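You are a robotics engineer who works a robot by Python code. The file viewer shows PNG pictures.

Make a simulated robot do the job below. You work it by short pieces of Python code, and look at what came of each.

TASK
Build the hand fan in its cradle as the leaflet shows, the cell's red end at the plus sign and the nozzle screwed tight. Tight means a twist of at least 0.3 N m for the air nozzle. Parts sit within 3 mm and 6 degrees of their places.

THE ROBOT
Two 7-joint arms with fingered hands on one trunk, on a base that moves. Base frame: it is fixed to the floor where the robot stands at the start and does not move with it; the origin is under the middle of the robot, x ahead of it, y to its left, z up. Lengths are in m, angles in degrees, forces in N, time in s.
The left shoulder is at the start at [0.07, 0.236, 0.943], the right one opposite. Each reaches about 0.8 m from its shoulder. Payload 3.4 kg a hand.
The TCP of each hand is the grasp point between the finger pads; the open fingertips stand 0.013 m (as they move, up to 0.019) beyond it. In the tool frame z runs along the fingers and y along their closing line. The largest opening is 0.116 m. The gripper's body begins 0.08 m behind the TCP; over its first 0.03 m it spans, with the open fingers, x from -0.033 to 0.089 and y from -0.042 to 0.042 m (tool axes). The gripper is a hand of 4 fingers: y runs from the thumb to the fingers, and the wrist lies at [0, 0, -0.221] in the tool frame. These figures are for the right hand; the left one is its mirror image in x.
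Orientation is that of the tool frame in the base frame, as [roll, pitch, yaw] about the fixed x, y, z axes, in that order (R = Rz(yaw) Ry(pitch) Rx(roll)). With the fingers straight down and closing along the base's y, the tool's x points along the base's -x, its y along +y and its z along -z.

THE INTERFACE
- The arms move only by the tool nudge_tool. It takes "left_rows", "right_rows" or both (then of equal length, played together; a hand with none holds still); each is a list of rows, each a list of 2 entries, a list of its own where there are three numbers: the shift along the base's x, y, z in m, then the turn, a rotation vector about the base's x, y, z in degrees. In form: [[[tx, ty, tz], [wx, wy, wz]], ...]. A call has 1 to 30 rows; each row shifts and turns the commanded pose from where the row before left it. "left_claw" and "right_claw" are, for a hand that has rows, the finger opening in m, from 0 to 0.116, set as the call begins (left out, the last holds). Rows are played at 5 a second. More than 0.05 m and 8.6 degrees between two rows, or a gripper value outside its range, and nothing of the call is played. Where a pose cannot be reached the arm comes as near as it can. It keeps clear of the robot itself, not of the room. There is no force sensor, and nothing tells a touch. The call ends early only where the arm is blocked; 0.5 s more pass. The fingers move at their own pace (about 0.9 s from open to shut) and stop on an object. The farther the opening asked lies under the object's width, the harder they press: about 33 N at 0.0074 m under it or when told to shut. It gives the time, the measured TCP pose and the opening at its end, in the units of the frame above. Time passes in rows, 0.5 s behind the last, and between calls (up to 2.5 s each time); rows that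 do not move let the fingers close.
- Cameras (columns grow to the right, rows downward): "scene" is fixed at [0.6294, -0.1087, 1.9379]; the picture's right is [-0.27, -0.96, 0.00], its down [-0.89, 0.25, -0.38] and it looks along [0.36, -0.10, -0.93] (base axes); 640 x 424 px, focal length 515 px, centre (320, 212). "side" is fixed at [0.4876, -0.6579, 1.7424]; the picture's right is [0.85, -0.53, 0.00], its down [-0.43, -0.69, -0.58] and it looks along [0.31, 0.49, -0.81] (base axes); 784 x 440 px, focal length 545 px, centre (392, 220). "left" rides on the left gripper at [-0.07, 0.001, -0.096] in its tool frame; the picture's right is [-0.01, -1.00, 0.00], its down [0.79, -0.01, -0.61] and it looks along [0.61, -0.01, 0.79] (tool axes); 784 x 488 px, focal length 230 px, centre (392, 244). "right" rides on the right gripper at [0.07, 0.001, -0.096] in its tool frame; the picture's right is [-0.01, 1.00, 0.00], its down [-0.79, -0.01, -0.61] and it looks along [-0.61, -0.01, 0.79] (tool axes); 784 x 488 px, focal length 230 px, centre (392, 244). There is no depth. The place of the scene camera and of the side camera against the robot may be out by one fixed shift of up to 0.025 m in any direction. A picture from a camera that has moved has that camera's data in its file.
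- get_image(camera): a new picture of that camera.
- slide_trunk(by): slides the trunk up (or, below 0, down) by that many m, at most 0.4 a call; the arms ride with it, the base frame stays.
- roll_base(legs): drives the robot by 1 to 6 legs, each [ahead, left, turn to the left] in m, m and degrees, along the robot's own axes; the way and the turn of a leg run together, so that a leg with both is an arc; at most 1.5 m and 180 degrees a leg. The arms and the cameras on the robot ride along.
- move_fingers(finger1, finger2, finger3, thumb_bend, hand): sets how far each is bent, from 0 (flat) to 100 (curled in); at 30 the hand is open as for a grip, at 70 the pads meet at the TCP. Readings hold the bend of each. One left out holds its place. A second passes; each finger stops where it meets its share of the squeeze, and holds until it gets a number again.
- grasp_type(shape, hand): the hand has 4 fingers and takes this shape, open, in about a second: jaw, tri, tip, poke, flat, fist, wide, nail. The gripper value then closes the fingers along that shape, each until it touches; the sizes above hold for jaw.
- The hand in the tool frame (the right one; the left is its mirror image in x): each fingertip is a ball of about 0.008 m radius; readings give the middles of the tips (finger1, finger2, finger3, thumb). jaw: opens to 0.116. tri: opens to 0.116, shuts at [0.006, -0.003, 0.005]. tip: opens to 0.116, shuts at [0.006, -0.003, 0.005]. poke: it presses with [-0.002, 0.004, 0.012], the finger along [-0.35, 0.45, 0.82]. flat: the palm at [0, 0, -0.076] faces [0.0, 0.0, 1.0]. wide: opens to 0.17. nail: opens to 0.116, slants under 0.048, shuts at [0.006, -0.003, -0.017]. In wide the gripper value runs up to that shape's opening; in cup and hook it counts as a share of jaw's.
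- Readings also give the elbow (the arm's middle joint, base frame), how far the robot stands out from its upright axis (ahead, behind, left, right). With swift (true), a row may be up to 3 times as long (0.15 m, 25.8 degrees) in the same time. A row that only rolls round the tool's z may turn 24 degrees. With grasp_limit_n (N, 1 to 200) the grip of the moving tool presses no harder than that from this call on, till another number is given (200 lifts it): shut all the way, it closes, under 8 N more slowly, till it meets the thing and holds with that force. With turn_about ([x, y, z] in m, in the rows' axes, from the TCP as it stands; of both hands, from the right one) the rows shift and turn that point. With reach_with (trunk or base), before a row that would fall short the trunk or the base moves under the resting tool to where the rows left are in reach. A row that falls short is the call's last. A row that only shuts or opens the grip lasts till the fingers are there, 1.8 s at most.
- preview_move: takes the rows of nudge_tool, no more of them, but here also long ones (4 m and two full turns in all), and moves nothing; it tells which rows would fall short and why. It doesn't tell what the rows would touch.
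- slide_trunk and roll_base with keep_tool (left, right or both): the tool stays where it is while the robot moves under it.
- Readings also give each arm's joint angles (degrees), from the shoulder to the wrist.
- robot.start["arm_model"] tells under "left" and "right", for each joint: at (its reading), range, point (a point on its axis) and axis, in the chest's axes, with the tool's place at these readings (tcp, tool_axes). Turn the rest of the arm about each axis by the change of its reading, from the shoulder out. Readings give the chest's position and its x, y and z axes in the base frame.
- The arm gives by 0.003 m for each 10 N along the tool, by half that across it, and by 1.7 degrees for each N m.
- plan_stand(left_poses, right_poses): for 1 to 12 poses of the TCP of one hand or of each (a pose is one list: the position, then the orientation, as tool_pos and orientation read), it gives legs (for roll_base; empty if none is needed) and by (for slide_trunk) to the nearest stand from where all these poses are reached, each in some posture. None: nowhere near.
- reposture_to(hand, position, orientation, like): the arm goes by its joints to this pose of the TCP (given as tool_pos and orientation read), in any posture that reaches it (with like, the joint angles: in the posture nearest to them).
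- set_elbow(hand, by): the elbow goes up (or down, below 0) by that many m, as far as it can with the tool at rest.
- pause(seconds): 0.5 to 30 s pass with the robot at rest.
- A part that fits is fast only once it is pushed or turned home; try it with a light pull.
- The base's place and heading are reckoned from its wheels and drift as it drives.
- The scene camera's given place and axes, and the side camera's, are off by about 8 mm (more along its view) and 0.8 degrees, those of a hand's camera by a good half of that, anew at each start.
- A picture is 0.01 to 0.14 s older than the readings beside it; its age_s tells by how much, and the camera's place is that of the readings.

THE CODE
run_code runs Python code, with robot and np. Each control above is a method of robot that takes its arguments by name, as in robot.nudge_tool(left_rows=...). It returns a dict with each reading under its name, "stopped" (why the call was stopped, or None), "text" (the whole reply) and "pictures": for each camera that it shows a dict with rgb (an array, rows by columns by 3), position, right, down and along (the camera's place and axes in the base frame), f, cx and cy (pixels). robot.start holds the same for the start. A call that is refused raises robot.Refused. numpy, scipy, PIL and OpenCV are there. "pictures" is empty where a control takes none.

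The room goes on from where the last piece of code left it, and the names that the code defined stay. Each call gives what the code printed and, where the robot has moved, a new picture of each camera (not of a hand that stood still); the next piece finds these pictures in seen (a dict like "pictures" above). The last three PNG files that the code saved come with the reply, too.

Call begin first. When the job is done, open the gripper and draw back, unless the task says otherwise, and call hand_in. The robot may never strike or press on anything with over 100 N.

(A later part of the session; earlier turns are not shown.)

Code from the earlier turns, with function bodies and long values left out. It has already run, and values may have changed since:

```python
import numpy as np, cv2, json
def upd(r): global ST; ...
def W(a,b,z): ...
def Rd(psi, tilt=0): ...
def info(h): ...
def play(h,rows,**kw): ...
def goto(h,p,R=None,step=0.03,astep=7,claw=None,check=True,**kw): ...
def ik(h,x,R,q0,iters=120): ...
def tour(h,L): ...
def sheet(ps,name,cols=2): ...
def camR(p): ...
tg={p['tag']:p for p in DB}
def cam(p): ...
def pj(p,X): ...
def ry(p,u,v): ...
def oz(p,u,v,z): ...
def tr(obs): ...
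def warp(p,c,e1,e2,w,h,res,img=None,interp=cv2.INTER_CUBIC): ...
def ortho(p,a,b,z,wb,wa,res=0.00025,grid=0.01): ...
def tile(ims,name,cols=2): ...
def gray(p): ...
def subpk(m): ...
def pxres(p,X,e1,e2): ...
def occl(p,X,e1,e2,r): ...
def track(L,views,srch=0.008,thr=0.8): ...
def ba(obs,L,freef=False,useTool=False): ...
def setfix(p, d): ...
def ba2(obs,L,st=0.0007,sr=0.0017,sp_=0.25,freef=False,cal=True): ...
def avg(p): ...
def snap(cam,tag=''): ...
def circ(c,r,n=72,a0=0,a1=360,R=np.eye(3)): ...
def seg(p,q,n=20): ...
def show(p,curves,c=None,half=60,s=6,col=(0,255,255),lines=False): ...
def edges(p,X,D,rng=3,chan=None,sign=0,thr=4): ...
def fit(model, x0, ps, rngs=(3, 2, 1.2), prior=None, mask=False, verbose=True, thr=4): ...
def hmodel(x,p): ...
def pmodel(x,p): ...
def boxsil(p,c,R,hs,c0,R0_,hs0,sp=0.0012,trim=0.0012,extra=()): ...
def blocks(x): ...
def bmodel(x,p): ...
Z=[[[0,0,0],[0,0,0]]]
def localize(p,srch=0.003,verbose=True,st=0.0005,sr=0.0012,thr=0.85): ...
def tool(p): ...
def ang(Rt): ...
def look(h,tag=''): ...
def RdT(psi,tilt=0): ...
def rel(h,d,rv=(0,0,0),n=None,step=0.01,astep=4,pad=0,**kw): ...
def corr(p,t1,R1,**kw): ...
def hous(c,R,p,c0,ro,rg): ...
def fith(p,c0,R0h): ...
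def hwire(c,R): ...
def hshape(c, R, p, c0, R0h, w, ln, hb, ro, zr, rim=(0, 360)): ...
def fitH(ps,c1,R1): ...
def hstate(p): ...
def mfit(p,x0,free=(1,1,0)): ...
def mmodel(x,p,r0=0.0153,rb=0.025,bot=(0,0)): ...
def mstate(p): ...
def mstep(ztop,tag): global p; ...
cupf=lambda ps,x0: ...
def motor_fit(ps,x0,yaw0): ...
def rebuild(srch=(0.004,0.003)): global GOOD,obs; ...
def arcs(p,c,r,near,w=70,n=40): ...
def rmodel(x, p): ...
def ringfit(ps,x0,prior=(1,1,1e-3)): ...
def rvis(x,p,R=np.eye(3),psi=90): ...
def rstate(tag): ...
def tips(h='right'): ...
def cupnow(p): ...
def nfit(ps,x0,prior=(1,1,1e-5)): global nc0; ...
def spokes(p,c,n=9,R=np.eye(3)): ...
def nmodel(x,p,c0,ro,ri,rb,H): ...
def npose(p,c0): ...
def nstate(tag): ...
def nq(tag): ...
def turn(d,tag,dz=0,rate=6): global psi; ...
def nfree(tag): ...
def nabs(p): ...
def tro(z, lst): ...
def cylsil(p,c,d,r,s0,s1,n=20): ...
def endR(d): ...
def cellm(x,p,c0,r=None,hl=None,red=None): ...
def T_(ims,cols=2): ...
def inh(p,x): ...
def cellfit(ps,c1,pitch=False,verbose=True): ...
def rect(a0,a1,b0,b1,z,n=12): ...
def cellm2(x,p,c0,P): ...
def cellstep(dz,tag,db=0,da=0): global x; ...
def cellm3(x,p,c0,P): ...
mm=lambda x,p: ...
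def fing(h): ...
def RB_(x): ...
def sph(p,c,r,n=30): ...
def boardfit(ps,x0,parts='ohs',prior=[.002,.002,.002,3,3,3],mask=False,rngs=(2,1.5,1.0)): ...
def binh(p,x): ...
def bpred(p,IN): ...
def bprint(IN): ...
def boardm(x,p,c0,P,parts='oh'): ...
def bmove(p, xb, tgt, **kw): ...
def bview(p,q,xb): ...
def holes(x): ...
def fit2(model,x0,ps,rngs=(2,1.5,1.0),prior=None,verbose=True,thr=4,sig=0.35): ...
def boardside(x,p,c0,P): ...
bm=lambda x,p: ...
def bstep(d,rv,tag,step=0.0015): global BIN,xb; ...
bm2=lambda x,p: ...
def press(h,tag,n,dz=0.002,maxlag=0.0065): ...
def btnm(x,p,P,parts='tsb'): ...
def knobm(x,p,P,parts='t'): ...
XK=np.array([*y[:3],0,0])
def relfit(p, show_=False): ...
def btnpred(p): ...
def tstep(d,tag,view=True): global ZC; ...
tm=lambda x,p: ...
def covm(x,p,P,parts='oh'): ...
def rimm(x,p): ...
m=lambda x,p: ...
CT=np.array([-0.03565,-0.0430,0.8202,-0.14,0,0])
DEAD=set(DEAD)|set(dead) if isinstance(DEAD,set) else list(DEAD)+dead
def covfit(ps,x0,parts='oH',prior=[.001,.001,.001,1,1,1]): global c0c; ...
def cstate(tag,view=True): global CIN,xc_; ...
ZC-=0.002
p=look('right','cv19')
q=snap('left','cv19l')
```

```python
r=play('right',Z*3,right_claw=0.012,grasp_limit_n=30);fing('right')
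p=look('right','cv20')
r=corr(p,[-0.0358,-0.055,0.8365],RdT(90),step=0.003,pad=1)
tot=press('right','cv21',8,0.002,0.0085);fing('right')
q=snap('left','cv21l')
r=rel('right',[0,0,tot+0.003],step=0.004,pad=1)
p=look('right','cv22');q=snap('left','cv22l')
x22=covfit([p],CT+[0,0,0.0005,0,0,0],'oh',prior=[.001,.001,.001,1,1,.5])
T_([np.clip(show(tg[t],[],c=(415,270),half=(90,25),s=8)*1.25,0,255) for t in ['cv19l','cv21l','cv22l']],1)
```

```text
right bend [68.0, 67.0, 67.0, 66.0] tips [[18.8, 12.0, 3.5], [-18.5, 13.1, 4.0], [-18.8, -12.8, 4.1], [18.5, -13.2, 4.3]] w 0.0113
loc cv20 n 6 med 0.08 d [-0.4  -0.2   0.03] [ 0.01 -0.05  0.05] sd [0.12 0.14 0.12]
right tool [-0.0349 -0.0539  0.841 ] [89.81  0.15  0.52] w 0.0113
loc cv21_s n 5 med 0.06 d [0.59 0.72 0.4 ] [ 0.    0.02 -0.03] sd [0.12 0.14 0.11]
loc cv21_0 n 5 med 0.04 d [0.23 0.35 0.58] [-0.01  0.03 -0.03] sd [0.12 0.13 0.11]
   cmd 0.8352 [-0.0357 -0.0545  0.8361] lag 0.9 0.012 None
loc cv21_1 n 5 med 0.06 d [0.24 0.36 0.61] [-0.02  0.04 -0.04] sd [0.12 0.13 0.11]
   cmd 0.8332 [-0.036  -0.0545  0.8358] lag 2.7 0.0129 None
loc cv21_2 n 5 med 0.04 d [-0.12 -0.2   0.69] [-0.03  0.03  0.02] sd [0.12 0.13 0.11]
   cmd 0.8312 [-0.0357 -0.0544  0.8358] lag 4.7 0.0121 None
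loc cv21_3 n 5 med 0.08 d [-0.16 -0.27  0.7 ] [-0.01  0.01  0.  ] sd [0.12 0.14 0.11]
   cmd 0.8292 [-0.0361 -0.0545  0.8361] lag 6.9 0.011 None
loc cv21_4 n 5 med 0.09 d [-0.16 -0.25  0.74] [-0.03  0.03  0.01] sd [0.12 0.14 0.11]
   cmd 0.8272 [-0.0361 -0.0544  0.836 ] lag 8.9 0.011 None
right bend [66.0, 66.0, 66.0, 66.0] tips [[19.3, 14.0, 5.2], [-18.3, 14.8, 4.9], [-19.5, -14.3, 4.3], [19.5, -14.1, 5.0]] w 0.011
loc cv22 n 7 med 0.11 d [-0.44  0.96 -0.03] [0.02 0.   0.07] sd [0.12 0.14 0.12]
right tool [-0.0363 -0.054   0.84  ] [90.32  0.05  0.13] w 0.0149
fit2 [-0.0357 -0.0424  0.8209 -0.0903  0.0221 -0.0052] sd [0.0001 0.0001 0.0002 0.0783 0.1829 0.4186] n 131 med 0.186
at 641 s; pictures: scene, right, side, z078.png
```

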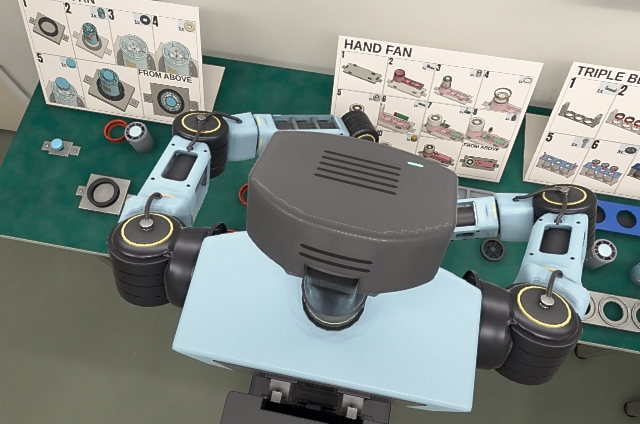

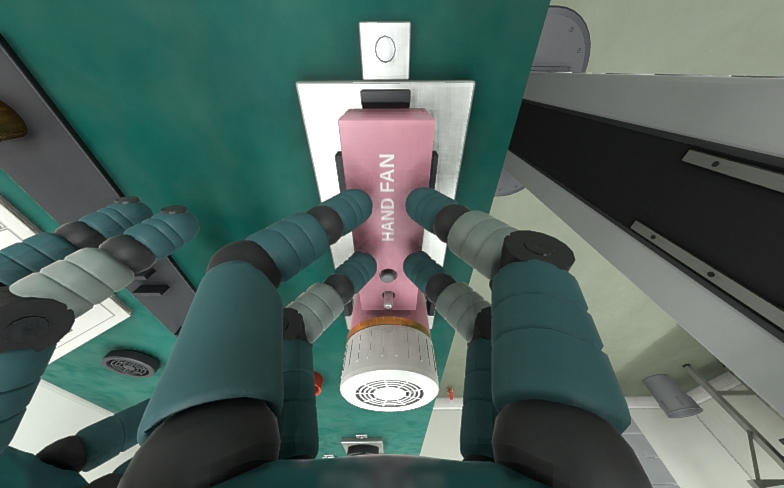

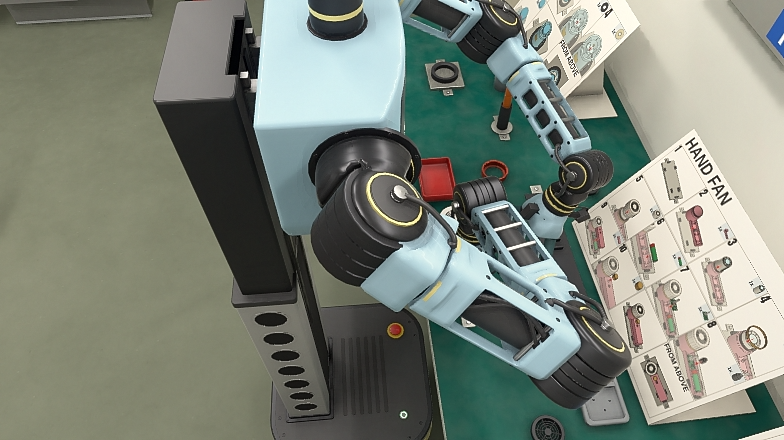

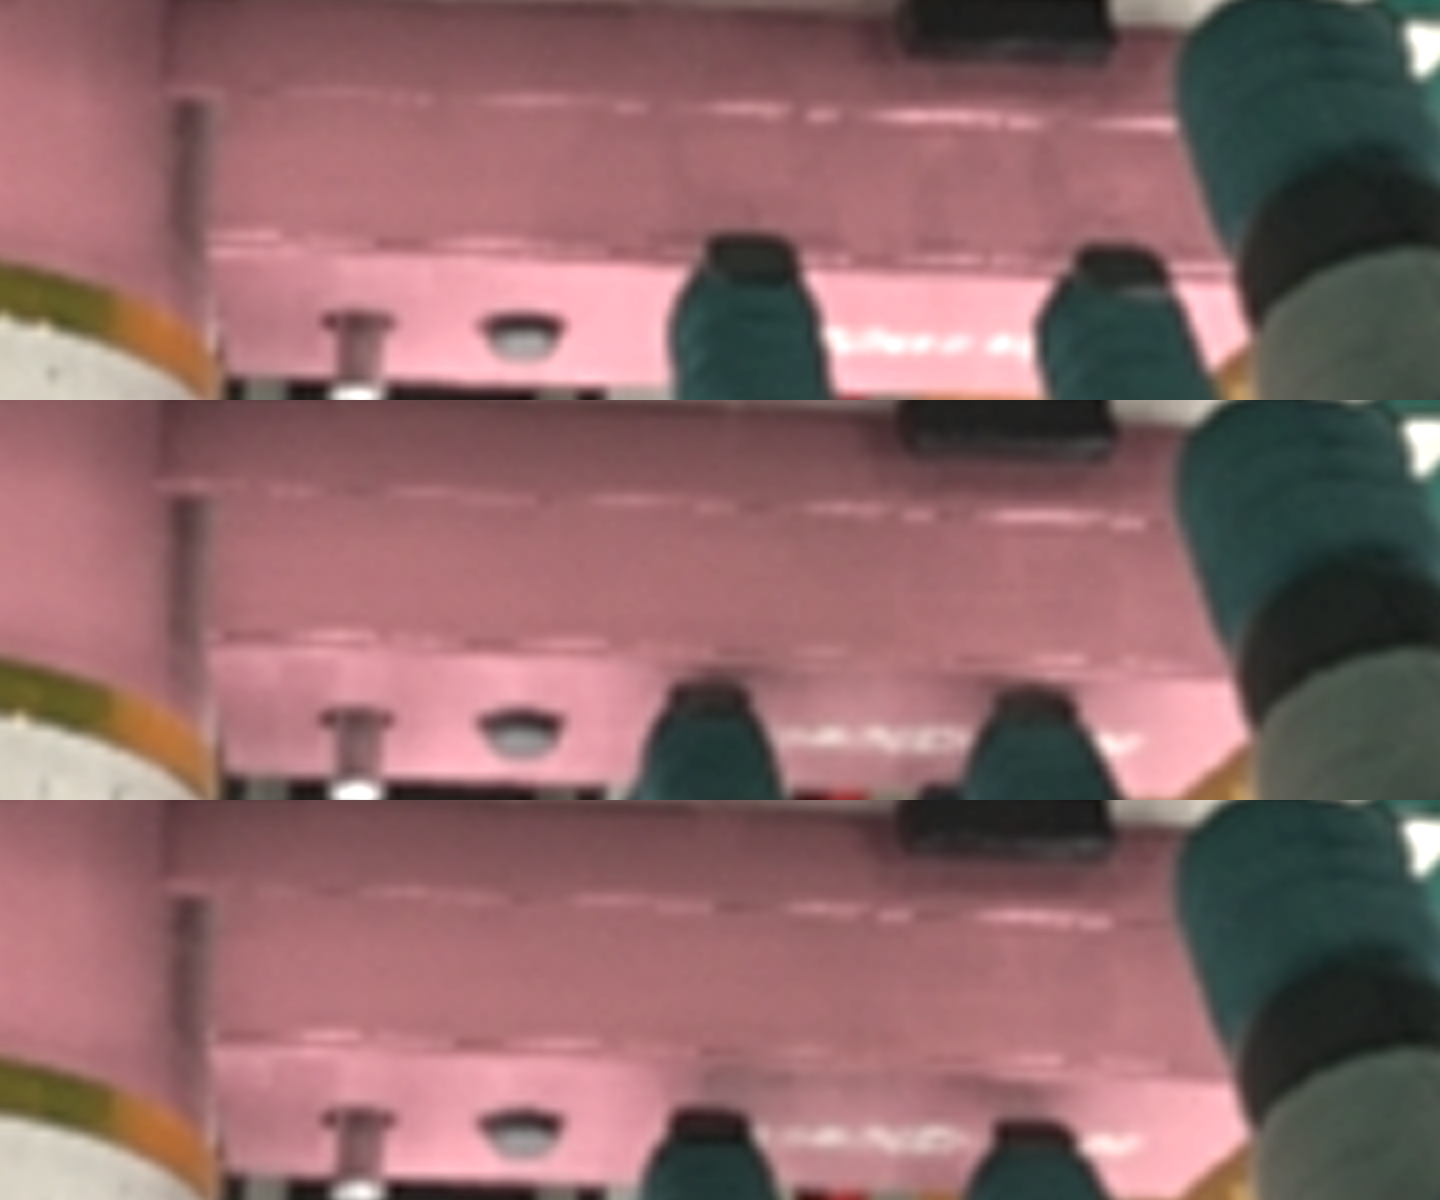

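```python
r=rel('right',[0,0,0.008],n=2)
r=goto('right',W(-0.0357,-0.0235,0.848),Rd(90,0),step=0.01,claw=0.014);fing('right')
p=look('right','cv23')
r=corr(p,[-0.0355,-0.0235,0.838],RdT(90),step=0.003,pad=1)
tot=press('right','cv24',8,0.002,0.0085);fing('right')
q=snap('left','cv24l')
r=rel('right',[0,0,tot+0.008],step=0.004,pad=1)
r=goto('right',W(-0.0357,-0.054,0.846),Rd(90,0),step=0.01,claw=0.054)
p=look('right','cv25');q=snap('left','cv25l')
x25=covfit([p],CT+[0,0,0.0005,0,0,0],'oh',prior=[.001,.001,.001,1,1,.5])
T_([np.clip(show(tg[t],[],c=(415,270),half=(90,25),s=8)*1.25,0,255) for t in ['cv22l','cv24l','cv25l']],1)
```

```text
right bend [65.0, 65.0, 65.0, 65.0] tips [[19.2, 15.1, 4.8], [-18.8, 15.4, 5.4], [-19.4, -14.8, 5.4], [19.3, -15.3, 4.2]] w 0.0152
localize: too few 2
right tool [-0.0358 -0.0236  0.8466] [89.83  0.11 -0.19] w 0.0152
localize: too few 1
localize: too few 1
   cmd 0.8363 [-0.0358 -0.0231  0.8368] lag 0.6 0.0152 None
localize: too few 1
   cmd 0.8343 [-0.0362 -0.0232  0.836 ] lag 1.7 0.0157 None
localize: too few 1
   cmd 0.8323 [-0.0363 -0.0236  0.8367] lag 4.5 0.0132 None
localize: too few 1
   cmd 0.8303 [-0.037  -0.0233  0.8359] lag 5.7 0.0132 None
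localize: too few 1
   cmd 0.8283 [-0.0368 -0.0232  0.8357] lag 7.4 0.0142 None
localize: too few 1
   cmd 0.8263 [-0.0367 -0.0228  0.8353] lag 9.0 0.0164 None
right bend [65.0, 65.0, 65.0, 64.0] tips [[18.8, 15.4, 4.0], [-19.5, 15.7, 3.3], [-19.1, -15.0, 4.0], [19.2, -15.2, 4.0]] w 0.0164
loc cv25 n 6 med 0.06 d [-0.45  0.01  0.7 ] [-0.04 -0.03  0.06] sd [0.12 0.13 0.12]
right tool [-0.0364 -0.0526  0.8449] [89.71  0.09 -0.14] w 0.0531
fit2 [-0.0359 -0.0424  0.8209 -0.1885  0.107  -0.1149] sd [0.0001 0.0001 0.0002 0.0736 0.1909 0.4285] n 163 med 0.272
at 651 s; pictures: scene, right, side, z079.png
```

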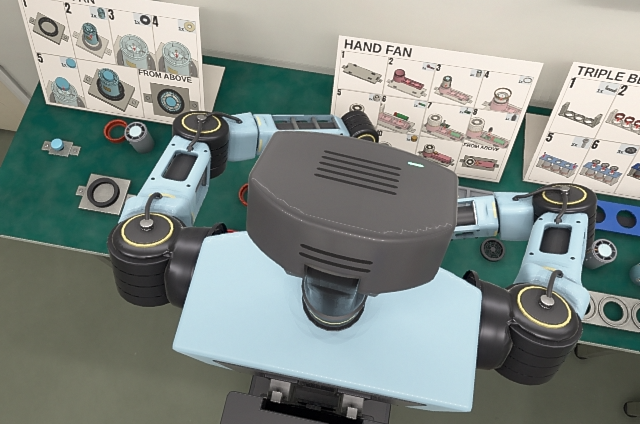

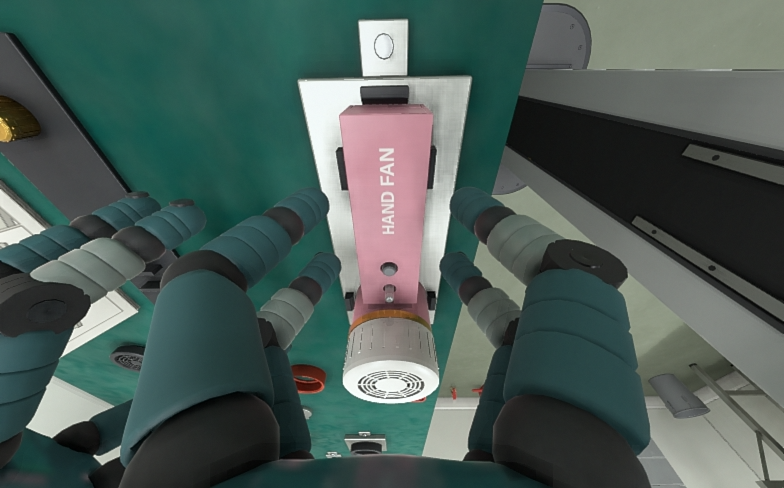

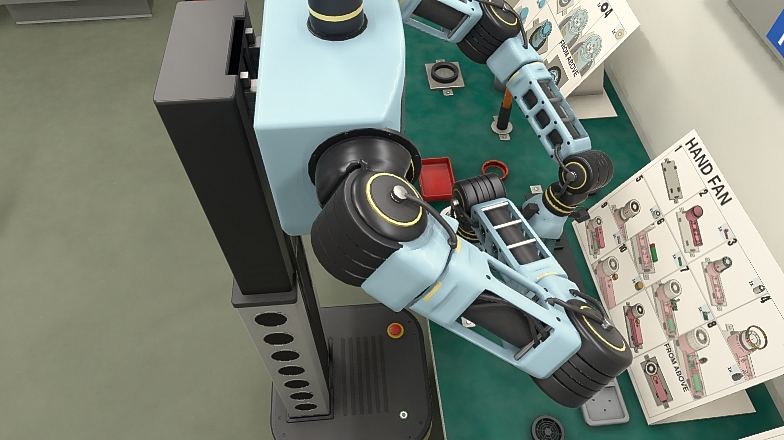

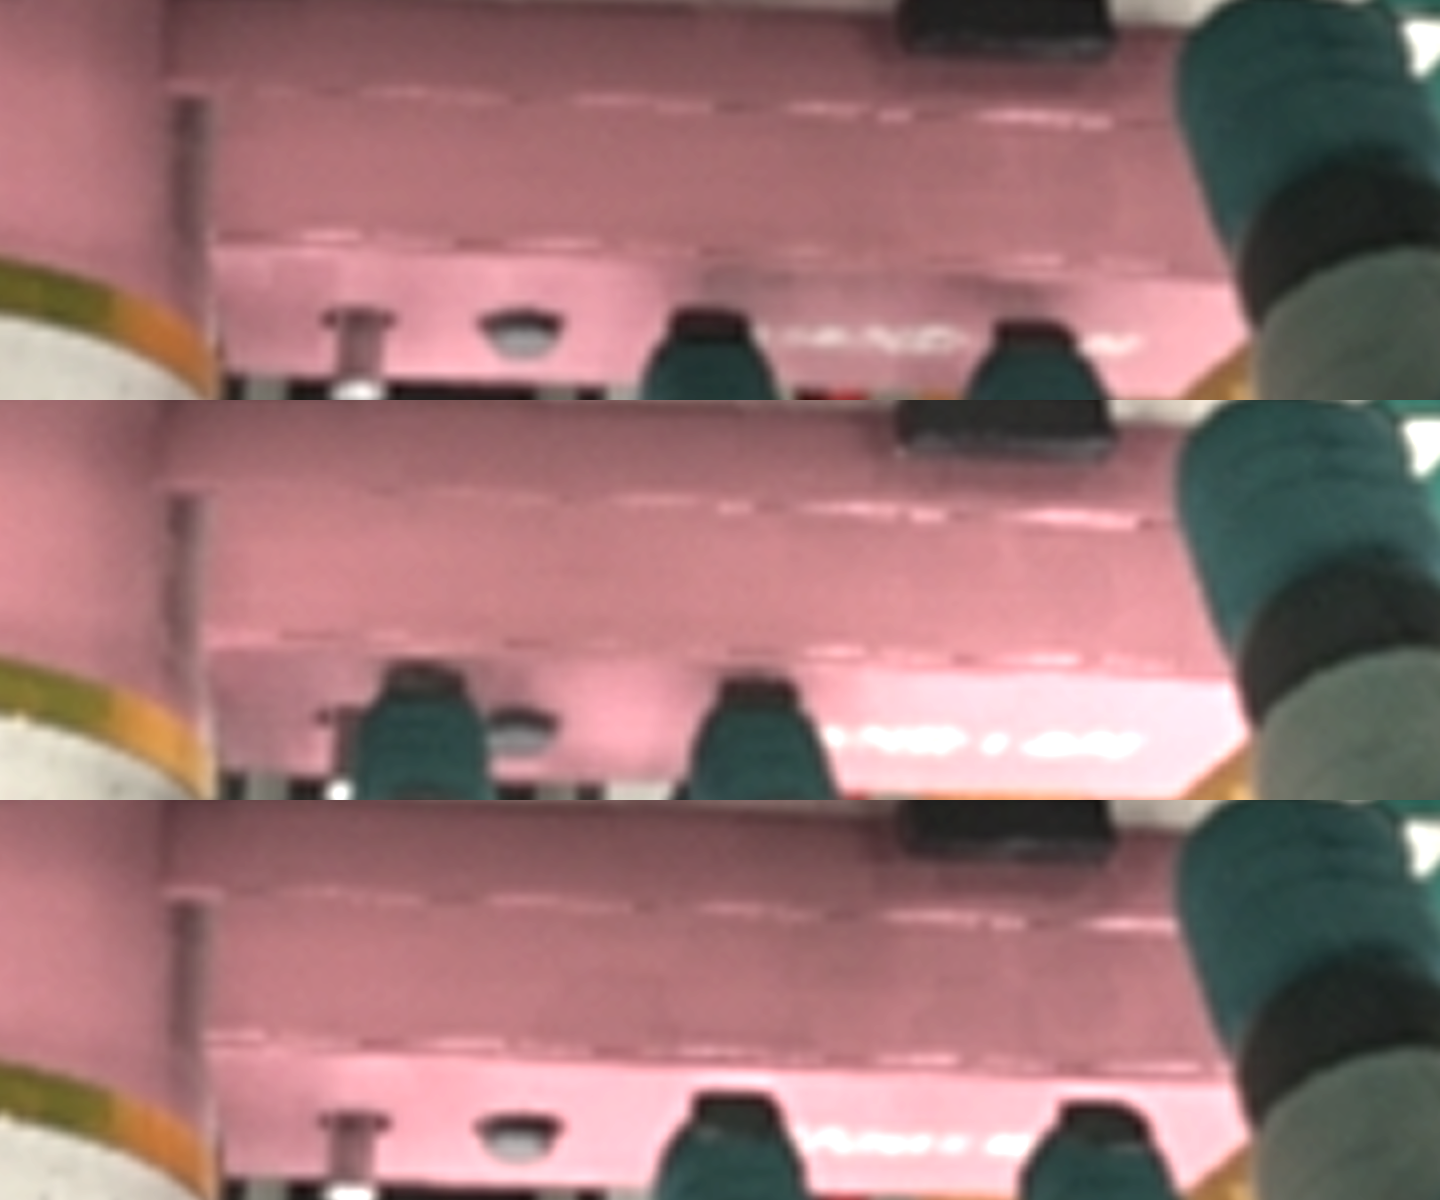

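```python
r=corr(tg['cv25'],[-0.0357,-0.054,0.8195],RdT(89.85),step=0.006,pad=1)
p=look('right','cv26')
r=play('right',Z*4,right_claw=0.0,grasp_limit_n=8);fing('right')
p=look('right','cv27');q=snap('left','cv27l')
r=rel('right',[0,0,0.003],step=0.001,pad=2);fing('right')
p=look('right','cv28');q=snap('left','cv28l')
x28=covfit([p],CT+[0,0,0.002,0,0,0],'oh',prior=[.001,.001,.002,1,1,.5])
T_([np.clip(show(tg[t],[],c=(405,262),half=(100,28),s=8)*1.25,0,255) for t in ['cv27l','cv28l']],1)
T_([show(tg[t],[],c=(392,115),half=(72,36),s=5) for t in ['cv27','cv28']],2)
```

```text
loc cv26 n 4 med 0.02 d [1.13 0.09 0.32] [ 0.   -0.05 -0.01] sd [0.16 0.14 0.09]
right tool [-0.0368 -0.0549  0.8198] [90.18  0.12 -0.03] w 0.0532
right bend [58.0, 58.0, 58.0, 58.0] tips [[18.4, 26.3, 3.8], [-19.1, 24.6, 5.5], [-18.4, -25.9, 5.5], [18.6, -24.7, 5.1]] w 0.0349
loc cv27 n 4 med 0.04 d [-0.84 -0.17  0.55] [-0.01  0.04 -0.  ] sd [0.16 0.14 0.09]
right tool [-0.0358 -0.055   0.8195] [90.25  0.15 -0.09] w 0.0349
right bend [58.0, 58.0, 58.0, 58.0] tips [[18.4, 26.3, 3.8], [-19.1, 24.6, 5.5], [-18.4, -25.9, 5.5], [18.3, -25.6, 4.1]] w 0.0356
loc cv28 n 4 med 0.05 d [-0.34  0.2  -0.17] [0.01 0.01 0.06] sd [0.16 0.14 0.09]
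right tool [-0.0358 -0.0551  0.8222] [90.29  0.28 -0.05] w 0.0356
fit2 [-0.0363 -0.0425  0.8237 -0.1656 -0.7588 -0.0879] sd [0.     0.0001 0.0001 0.0645 0.1229 0.3821] n 160 med 0.162
at 655 s; pictures: scene, right, side, z080.png, z081.png
```

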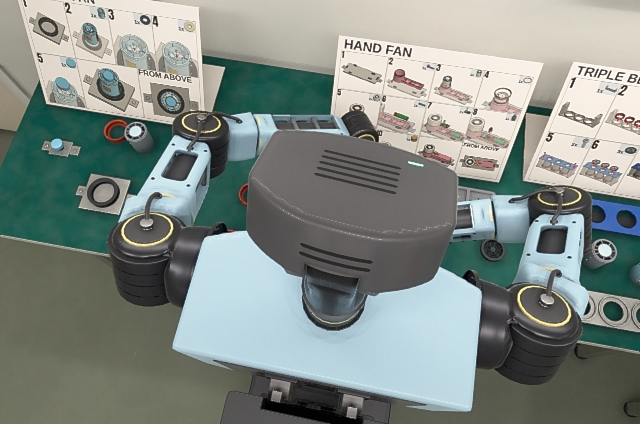

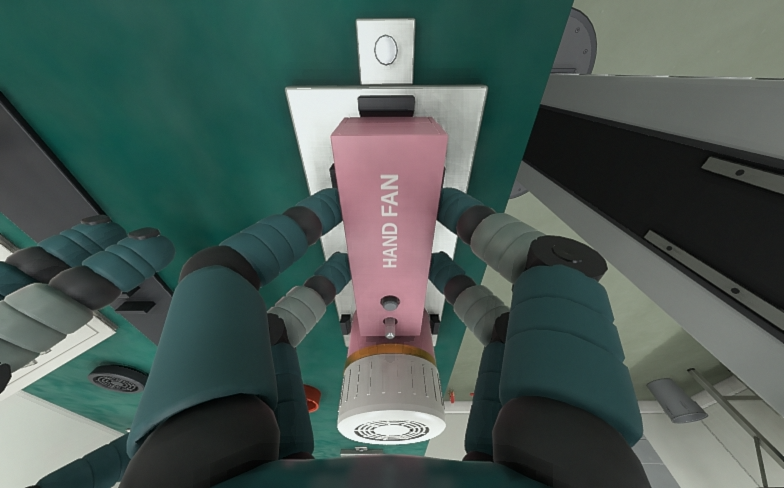

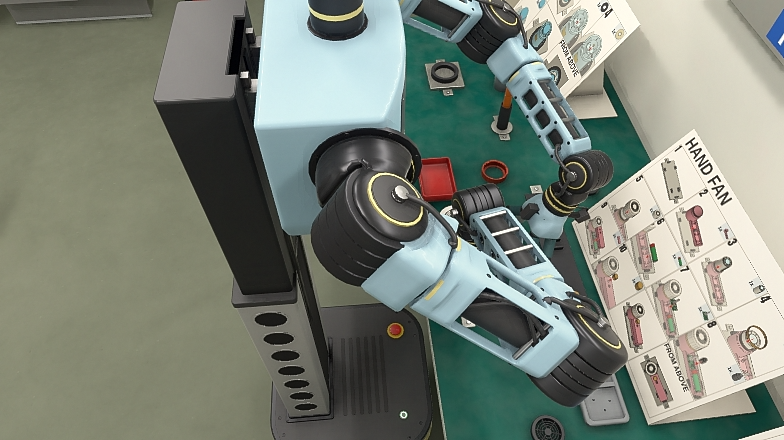

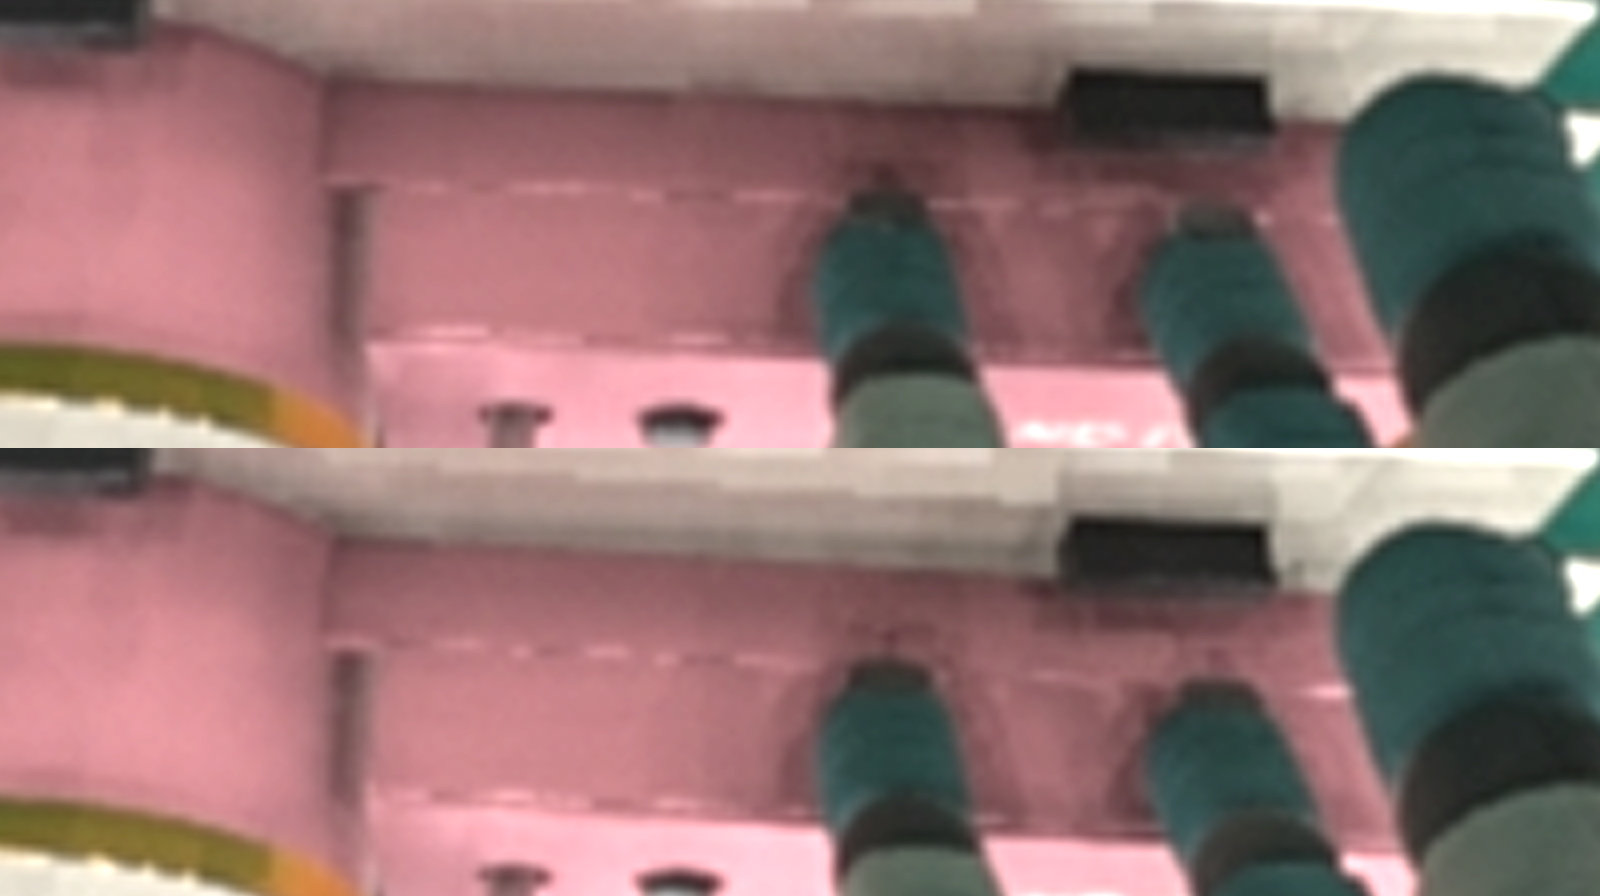

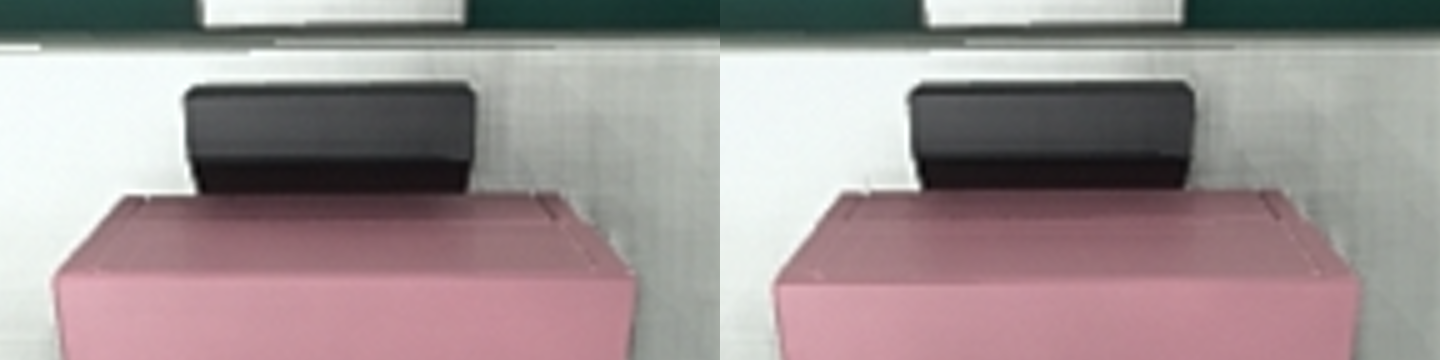

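```python
r=rel('right',[0,0,-0.0042],step=0.001,pad=2)
p=look('right','cv29')
r=rel('right',[0,0,0.001],n=1,pad=1)
r=play('right',Z*3,right_claw=0.056)
r=rel('right',[0,0,0.024],step=0.006,pad=1)
p=look('right','cv30');q=snap('left','cv30l')
x30=covfit([p],CT+[0,0,0.0005,0,0,0],'oh',prior=[.001,.001,.001,1,1,.5])
r=goto('left',W(0.08,0.07,0.88),Rd(25,-15),claw=0.09);r=goto('left',W(0.05,0.16,0.90),Rd(45,-10));info('left')
r=goto('right',W(-0.02,-0.03,0.855),Rd(125,0),claw=0.06);p2=look('right','cv31')
T_([ortho(tg[t],-0.0355,0.0,0.830,0.03,0.024,0.00005,0.005) for t in ['cv30','cv31']],2)
```

```text
loc cv29 n 4 med 0.06 d [-0.02  0.05  0.83] [ 0.   -0.    0.08] sd [0.16 0.14 0.09]
right tool [-0.0356 -0.0551  0.8191] [90.28  0.19 -0.05] w 0.0357
loc cv30 n 6 med 0.05 d [ 0.07  0.93 -0.45] [0.02 0.   0.04] sd [0.18 0.16 0.12]
right tool [-0.0355 -0.0551  0.8444] [90.24  0.02 -0.02] w 0.0558
fit2 [-0.036  -0.0424  0.8212 -0.1845 -0.1018  0.0176] sd [0.0001 0.0001 0.0002 0.0742 0.1796 0.4142] n 172 med 0.174
left T [0.0493 0.1613 0.9006] rot zyx [45.  10.4  0.3] w 0.0907 q [61.2, 59.0, -91.6, 120.8, -106.8, 72.3, 18.4] elbowT [-0.065  0.444  1.204]
loc cv31 n 5 med 0.11 d [-0.62  0.98 -0.73] [ 0.09 -0.06 -0.03] sd [0.18 0.18 0.15]
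right tool [-0.0234 -0.0294  0.8542] [124.91   0.11   0.17] w 0.0592
at 664 s; pictures: scene, right, left, side, z082.png
```

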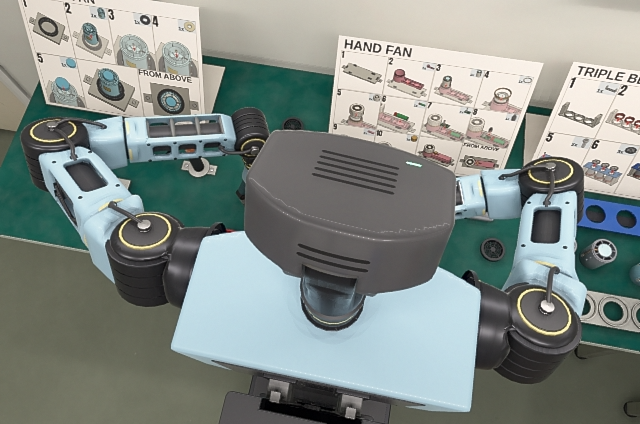

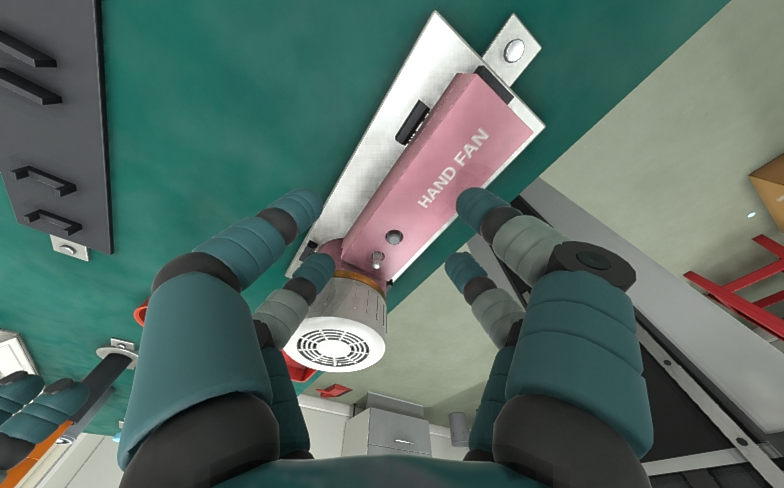

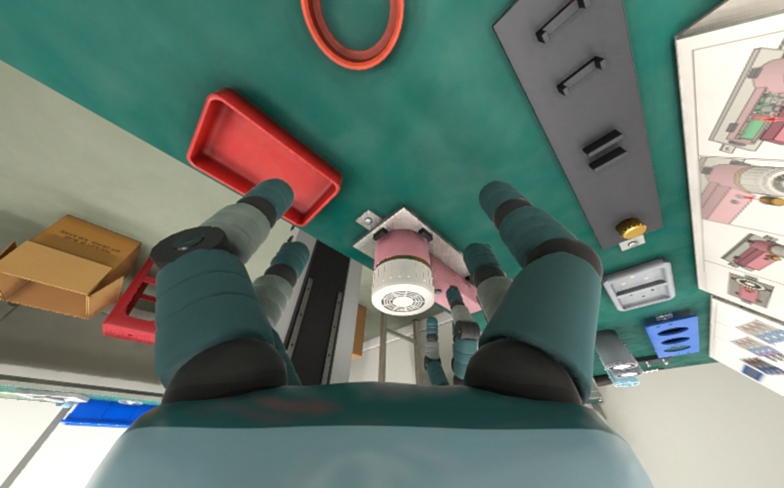

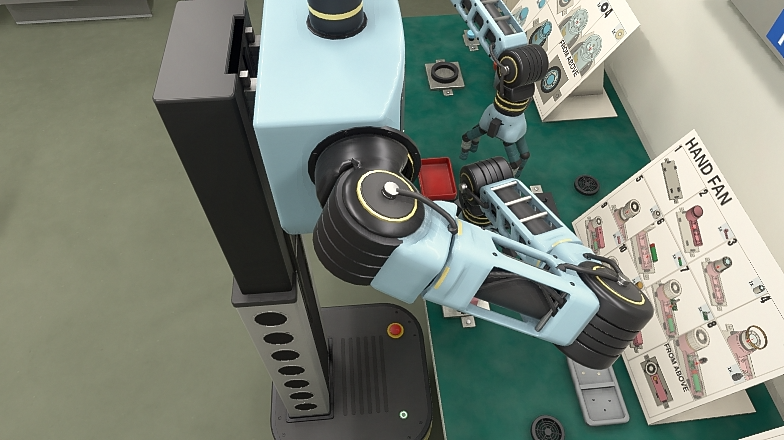

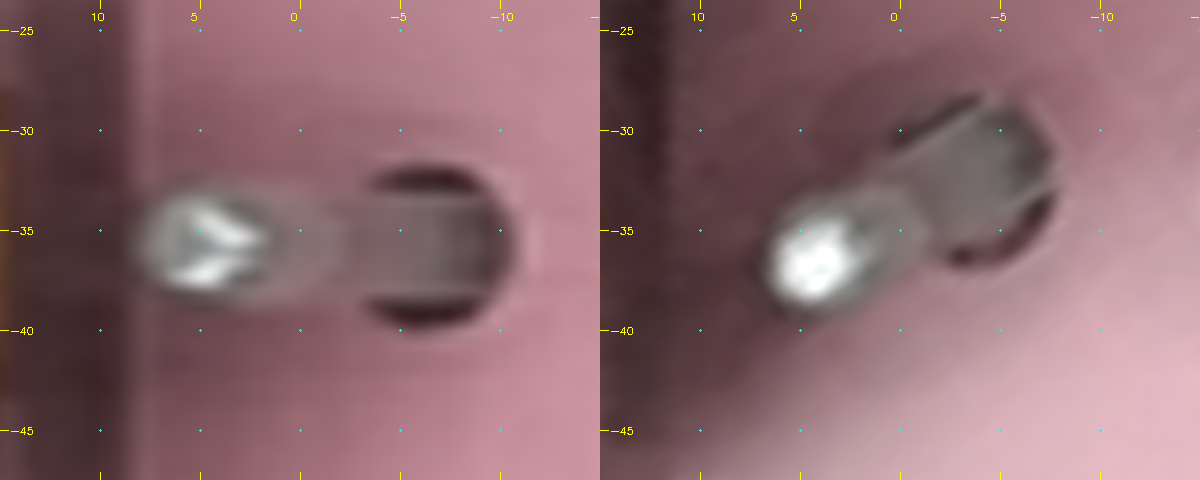

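```python
SH=np.array([-0.0358,0.0035,0.8308]);XCS=x30.copy()
r=goto('right',W(0.02,-0.07,0.865),Rd(90,0),claw=0.04)
r=goto('right',W(0.172,-0.120,0.84),Rd(90,0),step=0.02,grasp_limit_n=10);info('right')
r=upd(robot.move_fingers(finger2=57,finger3=57,hand='right'))
p=look('right','kn0')
r=corr(p,[0.1748,-0.1203,0.818],RdT(90),step=0.008,pad=1)
p=look('right','kn1');fing('right')
c0k=XK[:3].copy()
y=fit2(lambda y,p:knobm([*y[:3],0,0],p,[y[3],y[4]],'Tnb' if p['tag'] in('kn0','kn1','b6','ce6','ce18','ce6r') else 't'),[*XK[:3],0.0101,0.013],[tg[t] for t in ['kn0','kn1','f0','f1','b6','b7','b0','ce6','ce18','ce6r']],prior=[.001,.001,.001,.001,.001])
XK=np.array([*y[:3],0,0]);PK=[y[3],y[4]]
T_([show(tg[t],knobm(XK,tg[t],PK,'Tnb'),c=XK[:3],half=(45,45),s=8) for t in ['kn0','kn1']],2)
```

```text
right T [ 0.1722 -0.1196  0.84  ] rot zyx [90.2  0.2 -0.1] w 0.0396 q [68.4, 28.1, -101.8, 85.5, -109.0, 67.3, 62.5] elbowT [ 0.018 -0.355  1.187]
loc kn0 n 12 med 0.15 d [-0.2  -0.14  0.07] [ 0.02  0.1  -0.03] sd [0.14 0.07 0.08]
right tool [ 0.1711 -0.1199  0.8389] [90.2   0.09 -0.16] w 0.0414
loc kn1 n 10 med 0.2 d [ 0.45 -0.04 -0.27] [0.   0.07 0.04] sd [0.14 0.07 0.08]
right tool [ 0.1745 -0.1197  0.8167] [90.23  0.14 -0.16] w 0.0414
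right bend [56.0, 56.0, 56.0, 57.0] tips [[19.5, 28.1, 3.6], [-19.2, 27.9, 4.0], [-18.7, -27.5, 4.6], [19.6, -28.5, 4.9]] w 0.0414
fit2 [ 0.1747 -0.101   0.7963  0.0104  0.013 ] sd [0.     0.     0.0001 0.     0.0001] n 509 med 0.276
at 670 s; pictures: scene, right, side, z083.png
```

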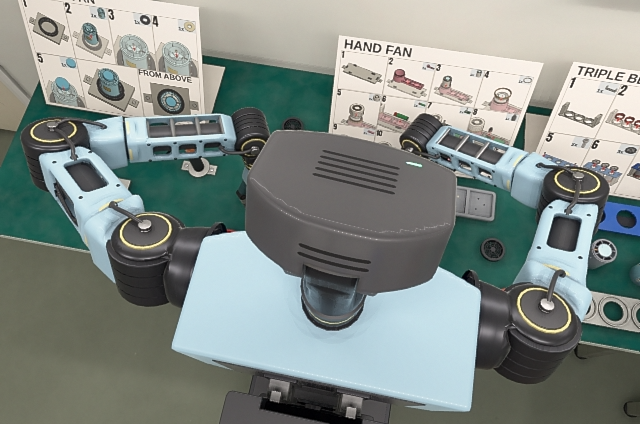

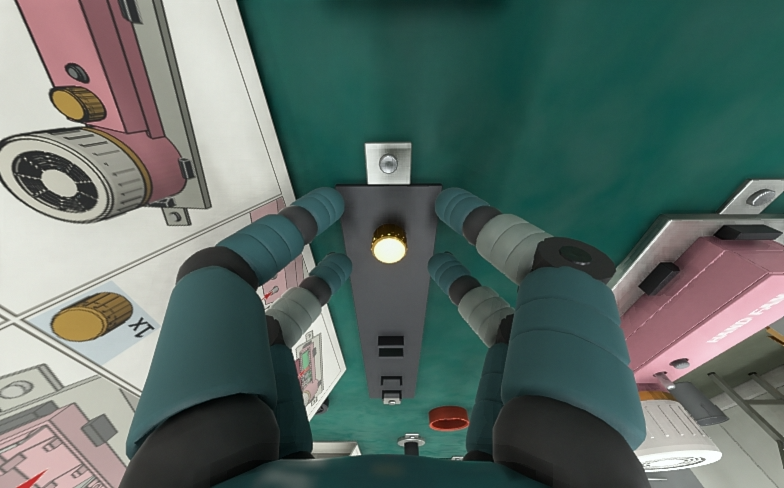

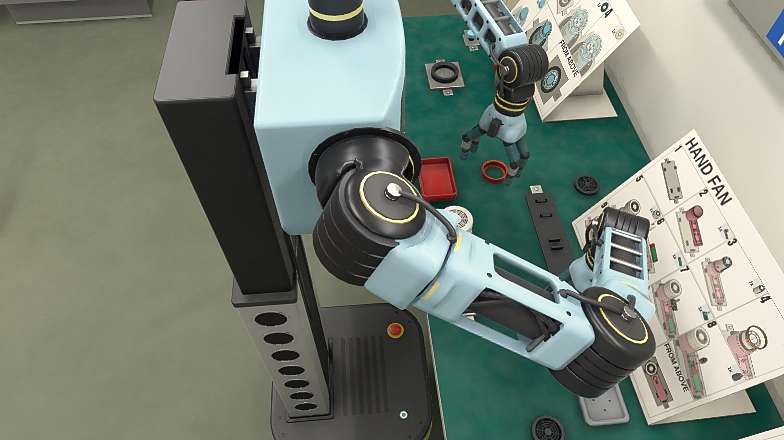

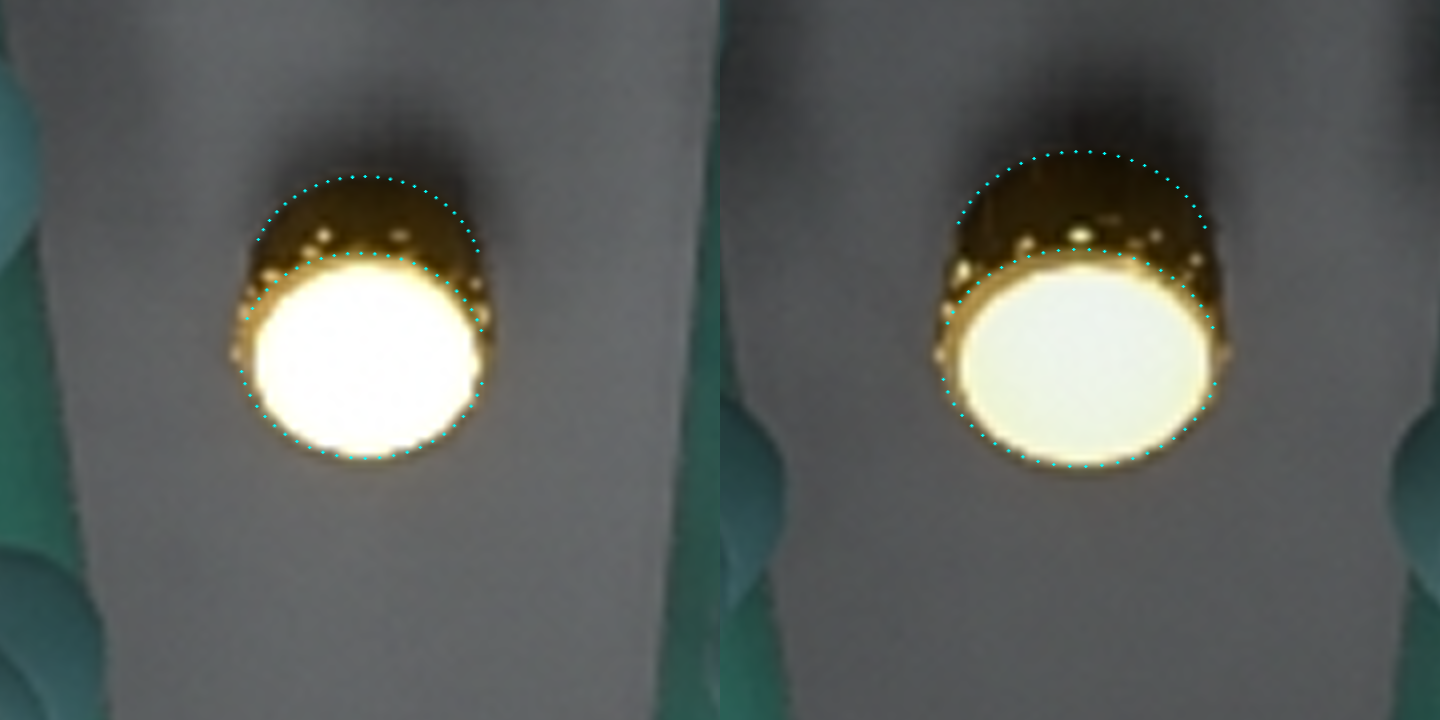

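```python
r=upd(robot.move_fingers(finger2=60,finger3=60,hand='right'))
tgt=np.array([0.1752,-0.1010-0.0184,0.7974])
r=corr(tg['kn1'],tgt+[0,0,0.001],RdT(90),step=0.005,pad=1)
for i in range(6):
    p=look('right','kn2');e=tgt-tool(p)[0]
    if abs(e[1])<0.0005 and abs(e[0])<0.0006 and abs(e[2])<0.0005: break
    r=rel('right',e*0.55,n=1,pad=1)
fing('right');print(e*1e3)
T_([show(p,knobm(XK,p,PK,'Tnb'),c=(388,255),half=(60,45),s=8)],1)
```

```text
loc kn2 n 7 med 0.19 d [-0.08  0.57 -0.02] [0.03 0.04 0.02] sd [0.2  0.07 0.09]
right tool [ 0.1749 -0.1188  0.7985] [89.7   0.11 -0.06] w 0.0414
loc kn2 n 7 med 0.24 d [-0.28  0.13  0.18] [0.03 0.04 0.03] sd [0.2  0.07 0.09]
right tool [ 0.1751 -0.1194  0.7977] [89.73  0.09 -0.1 ] w 0.0414
right bend [56.0, 60.0, 60.0, 57.0] tips [[19.5, 28.1, 3.6], [-19.0, 22.7, 4.4], [-19.0, -22.3, 4.5], [19.6, -28.5, 4.9]] w 0.0414
[ 0.0862  0.0458 -0.3466]
at 673 s; pictures: scene, right, side, z084.png
```

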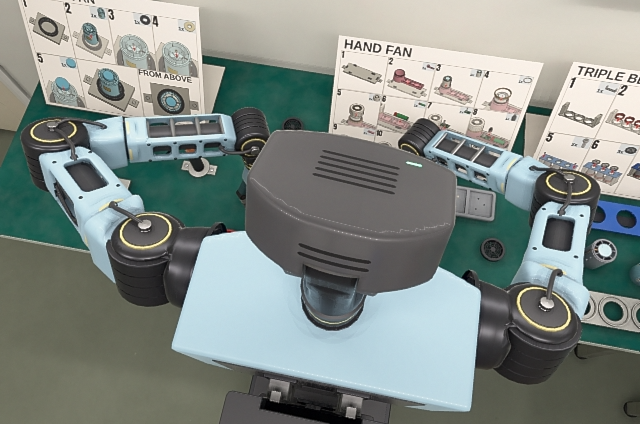

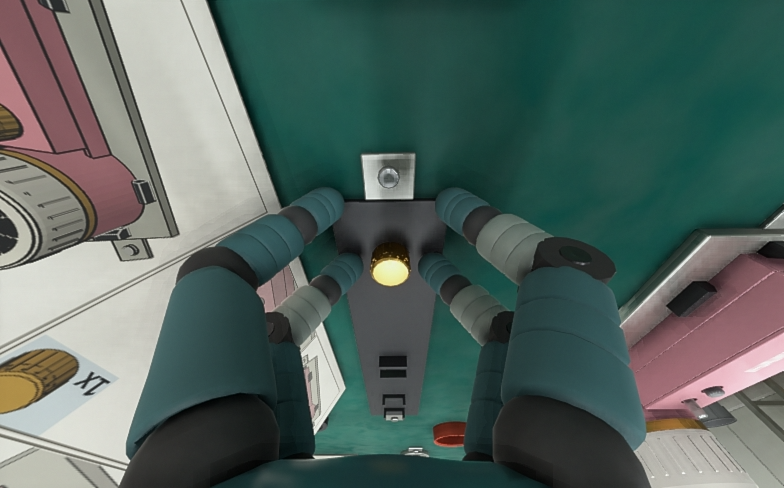

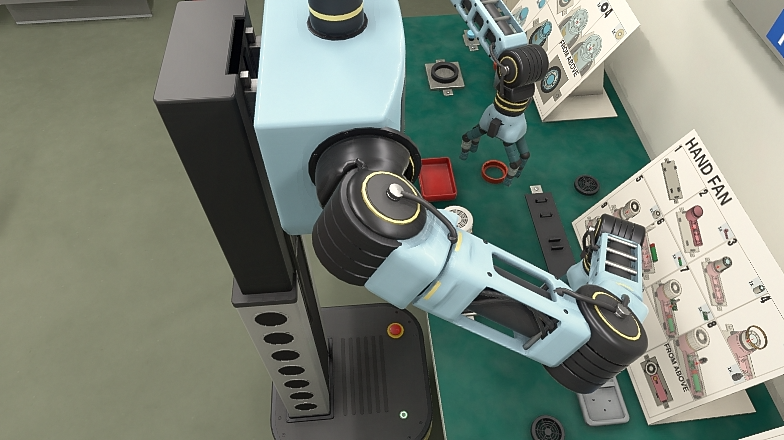

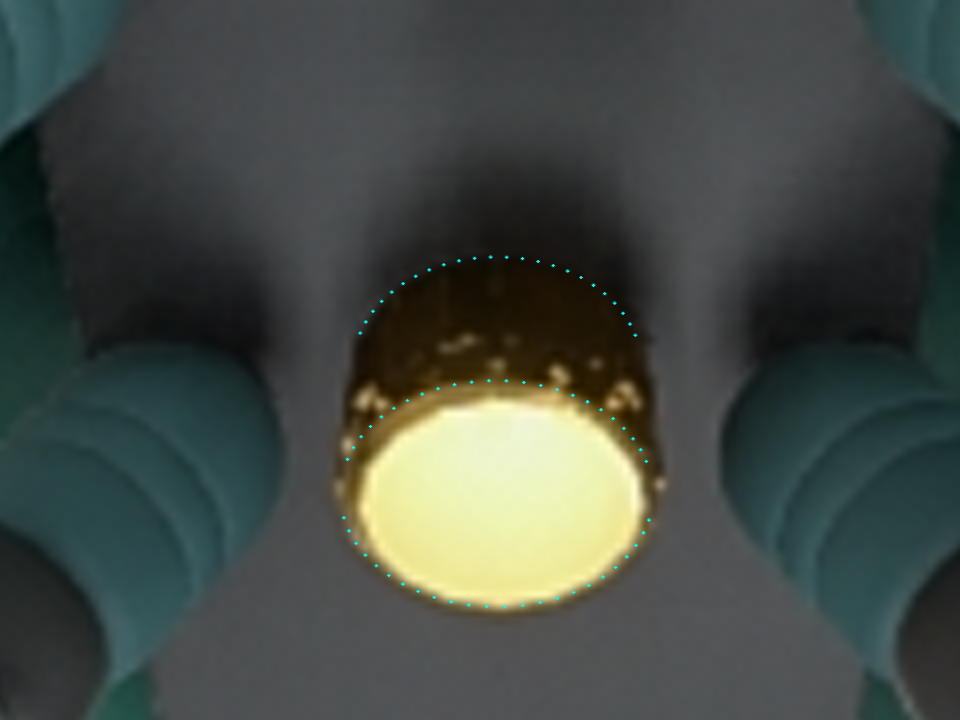

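```python
r=rel('right',[0,0.0002,-0.0007],n=1,pad=1)
p=look('right','kn3')
r=upd(robot.move_fingers(finger2=74,finger3=74,hand='right'));r=upd(robot.pause(seconds=1.0));fing('right')
DEAD=set(DEAD)|{160} if isinstance(DEAD,set) else list(DEAD)+[160]
p=look('right','kn4')
r=rel('right',[0,0,0.008],step=0.002,pad=5);fing('right')
p=look('right','kn5')
T_([show(tg[t],[],c=(390,258),half=(36,36),s=8) for t in ['kn3','kn4','kn5']],3)
```

```text
loc kn3 n 7 med 0.2 d [-0.1   0.04  0.61] [0.04 0.05 0.02] sd [0.2  0.07 0.09]
right tool [ 0.1753 -0.1198  0.7975] [89.71  0.08 -0.15] w 0.0414
right bend [56.0, 64.0, 62.0, 57.0] tips [[19.5, 28.1, 3.6], [-18.9, 17.4, 4.2], [-18.8, -19.7, 5.2], [19.6, -28.5, 4.9]] w 0.0415
loc kn4 n 5 med 0.07 d [-0.26 -0.12  0.82] [ 0.03  0.05 -0.01] sd [0.24 0.06 0.09]
right tool [ 0.1756 -0.12    0.7976] [89.7   0.08 -0.16] w 0.0415
right bend [56.0, 64.0, 62.0, 57.0] tips [[19.5, 28.1, 3.6], [-18.9, 17.4, 4.2], [-18.8, -19.7, 5.2], [19.6, -28.5, 4.9]] w 0.0415
loc kn5 n 8 med 0.17 d [-0.57  0.22 -0.29] [ 0.03  0.04 -0.07] sd [0.18 0.06 0.09]
right tool [ 0.1754 -0.1196  0.8046] [89.64  0.13 -0.19] w 0.0415
at 677 s; pictures: scene, right, side, z085.png
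```

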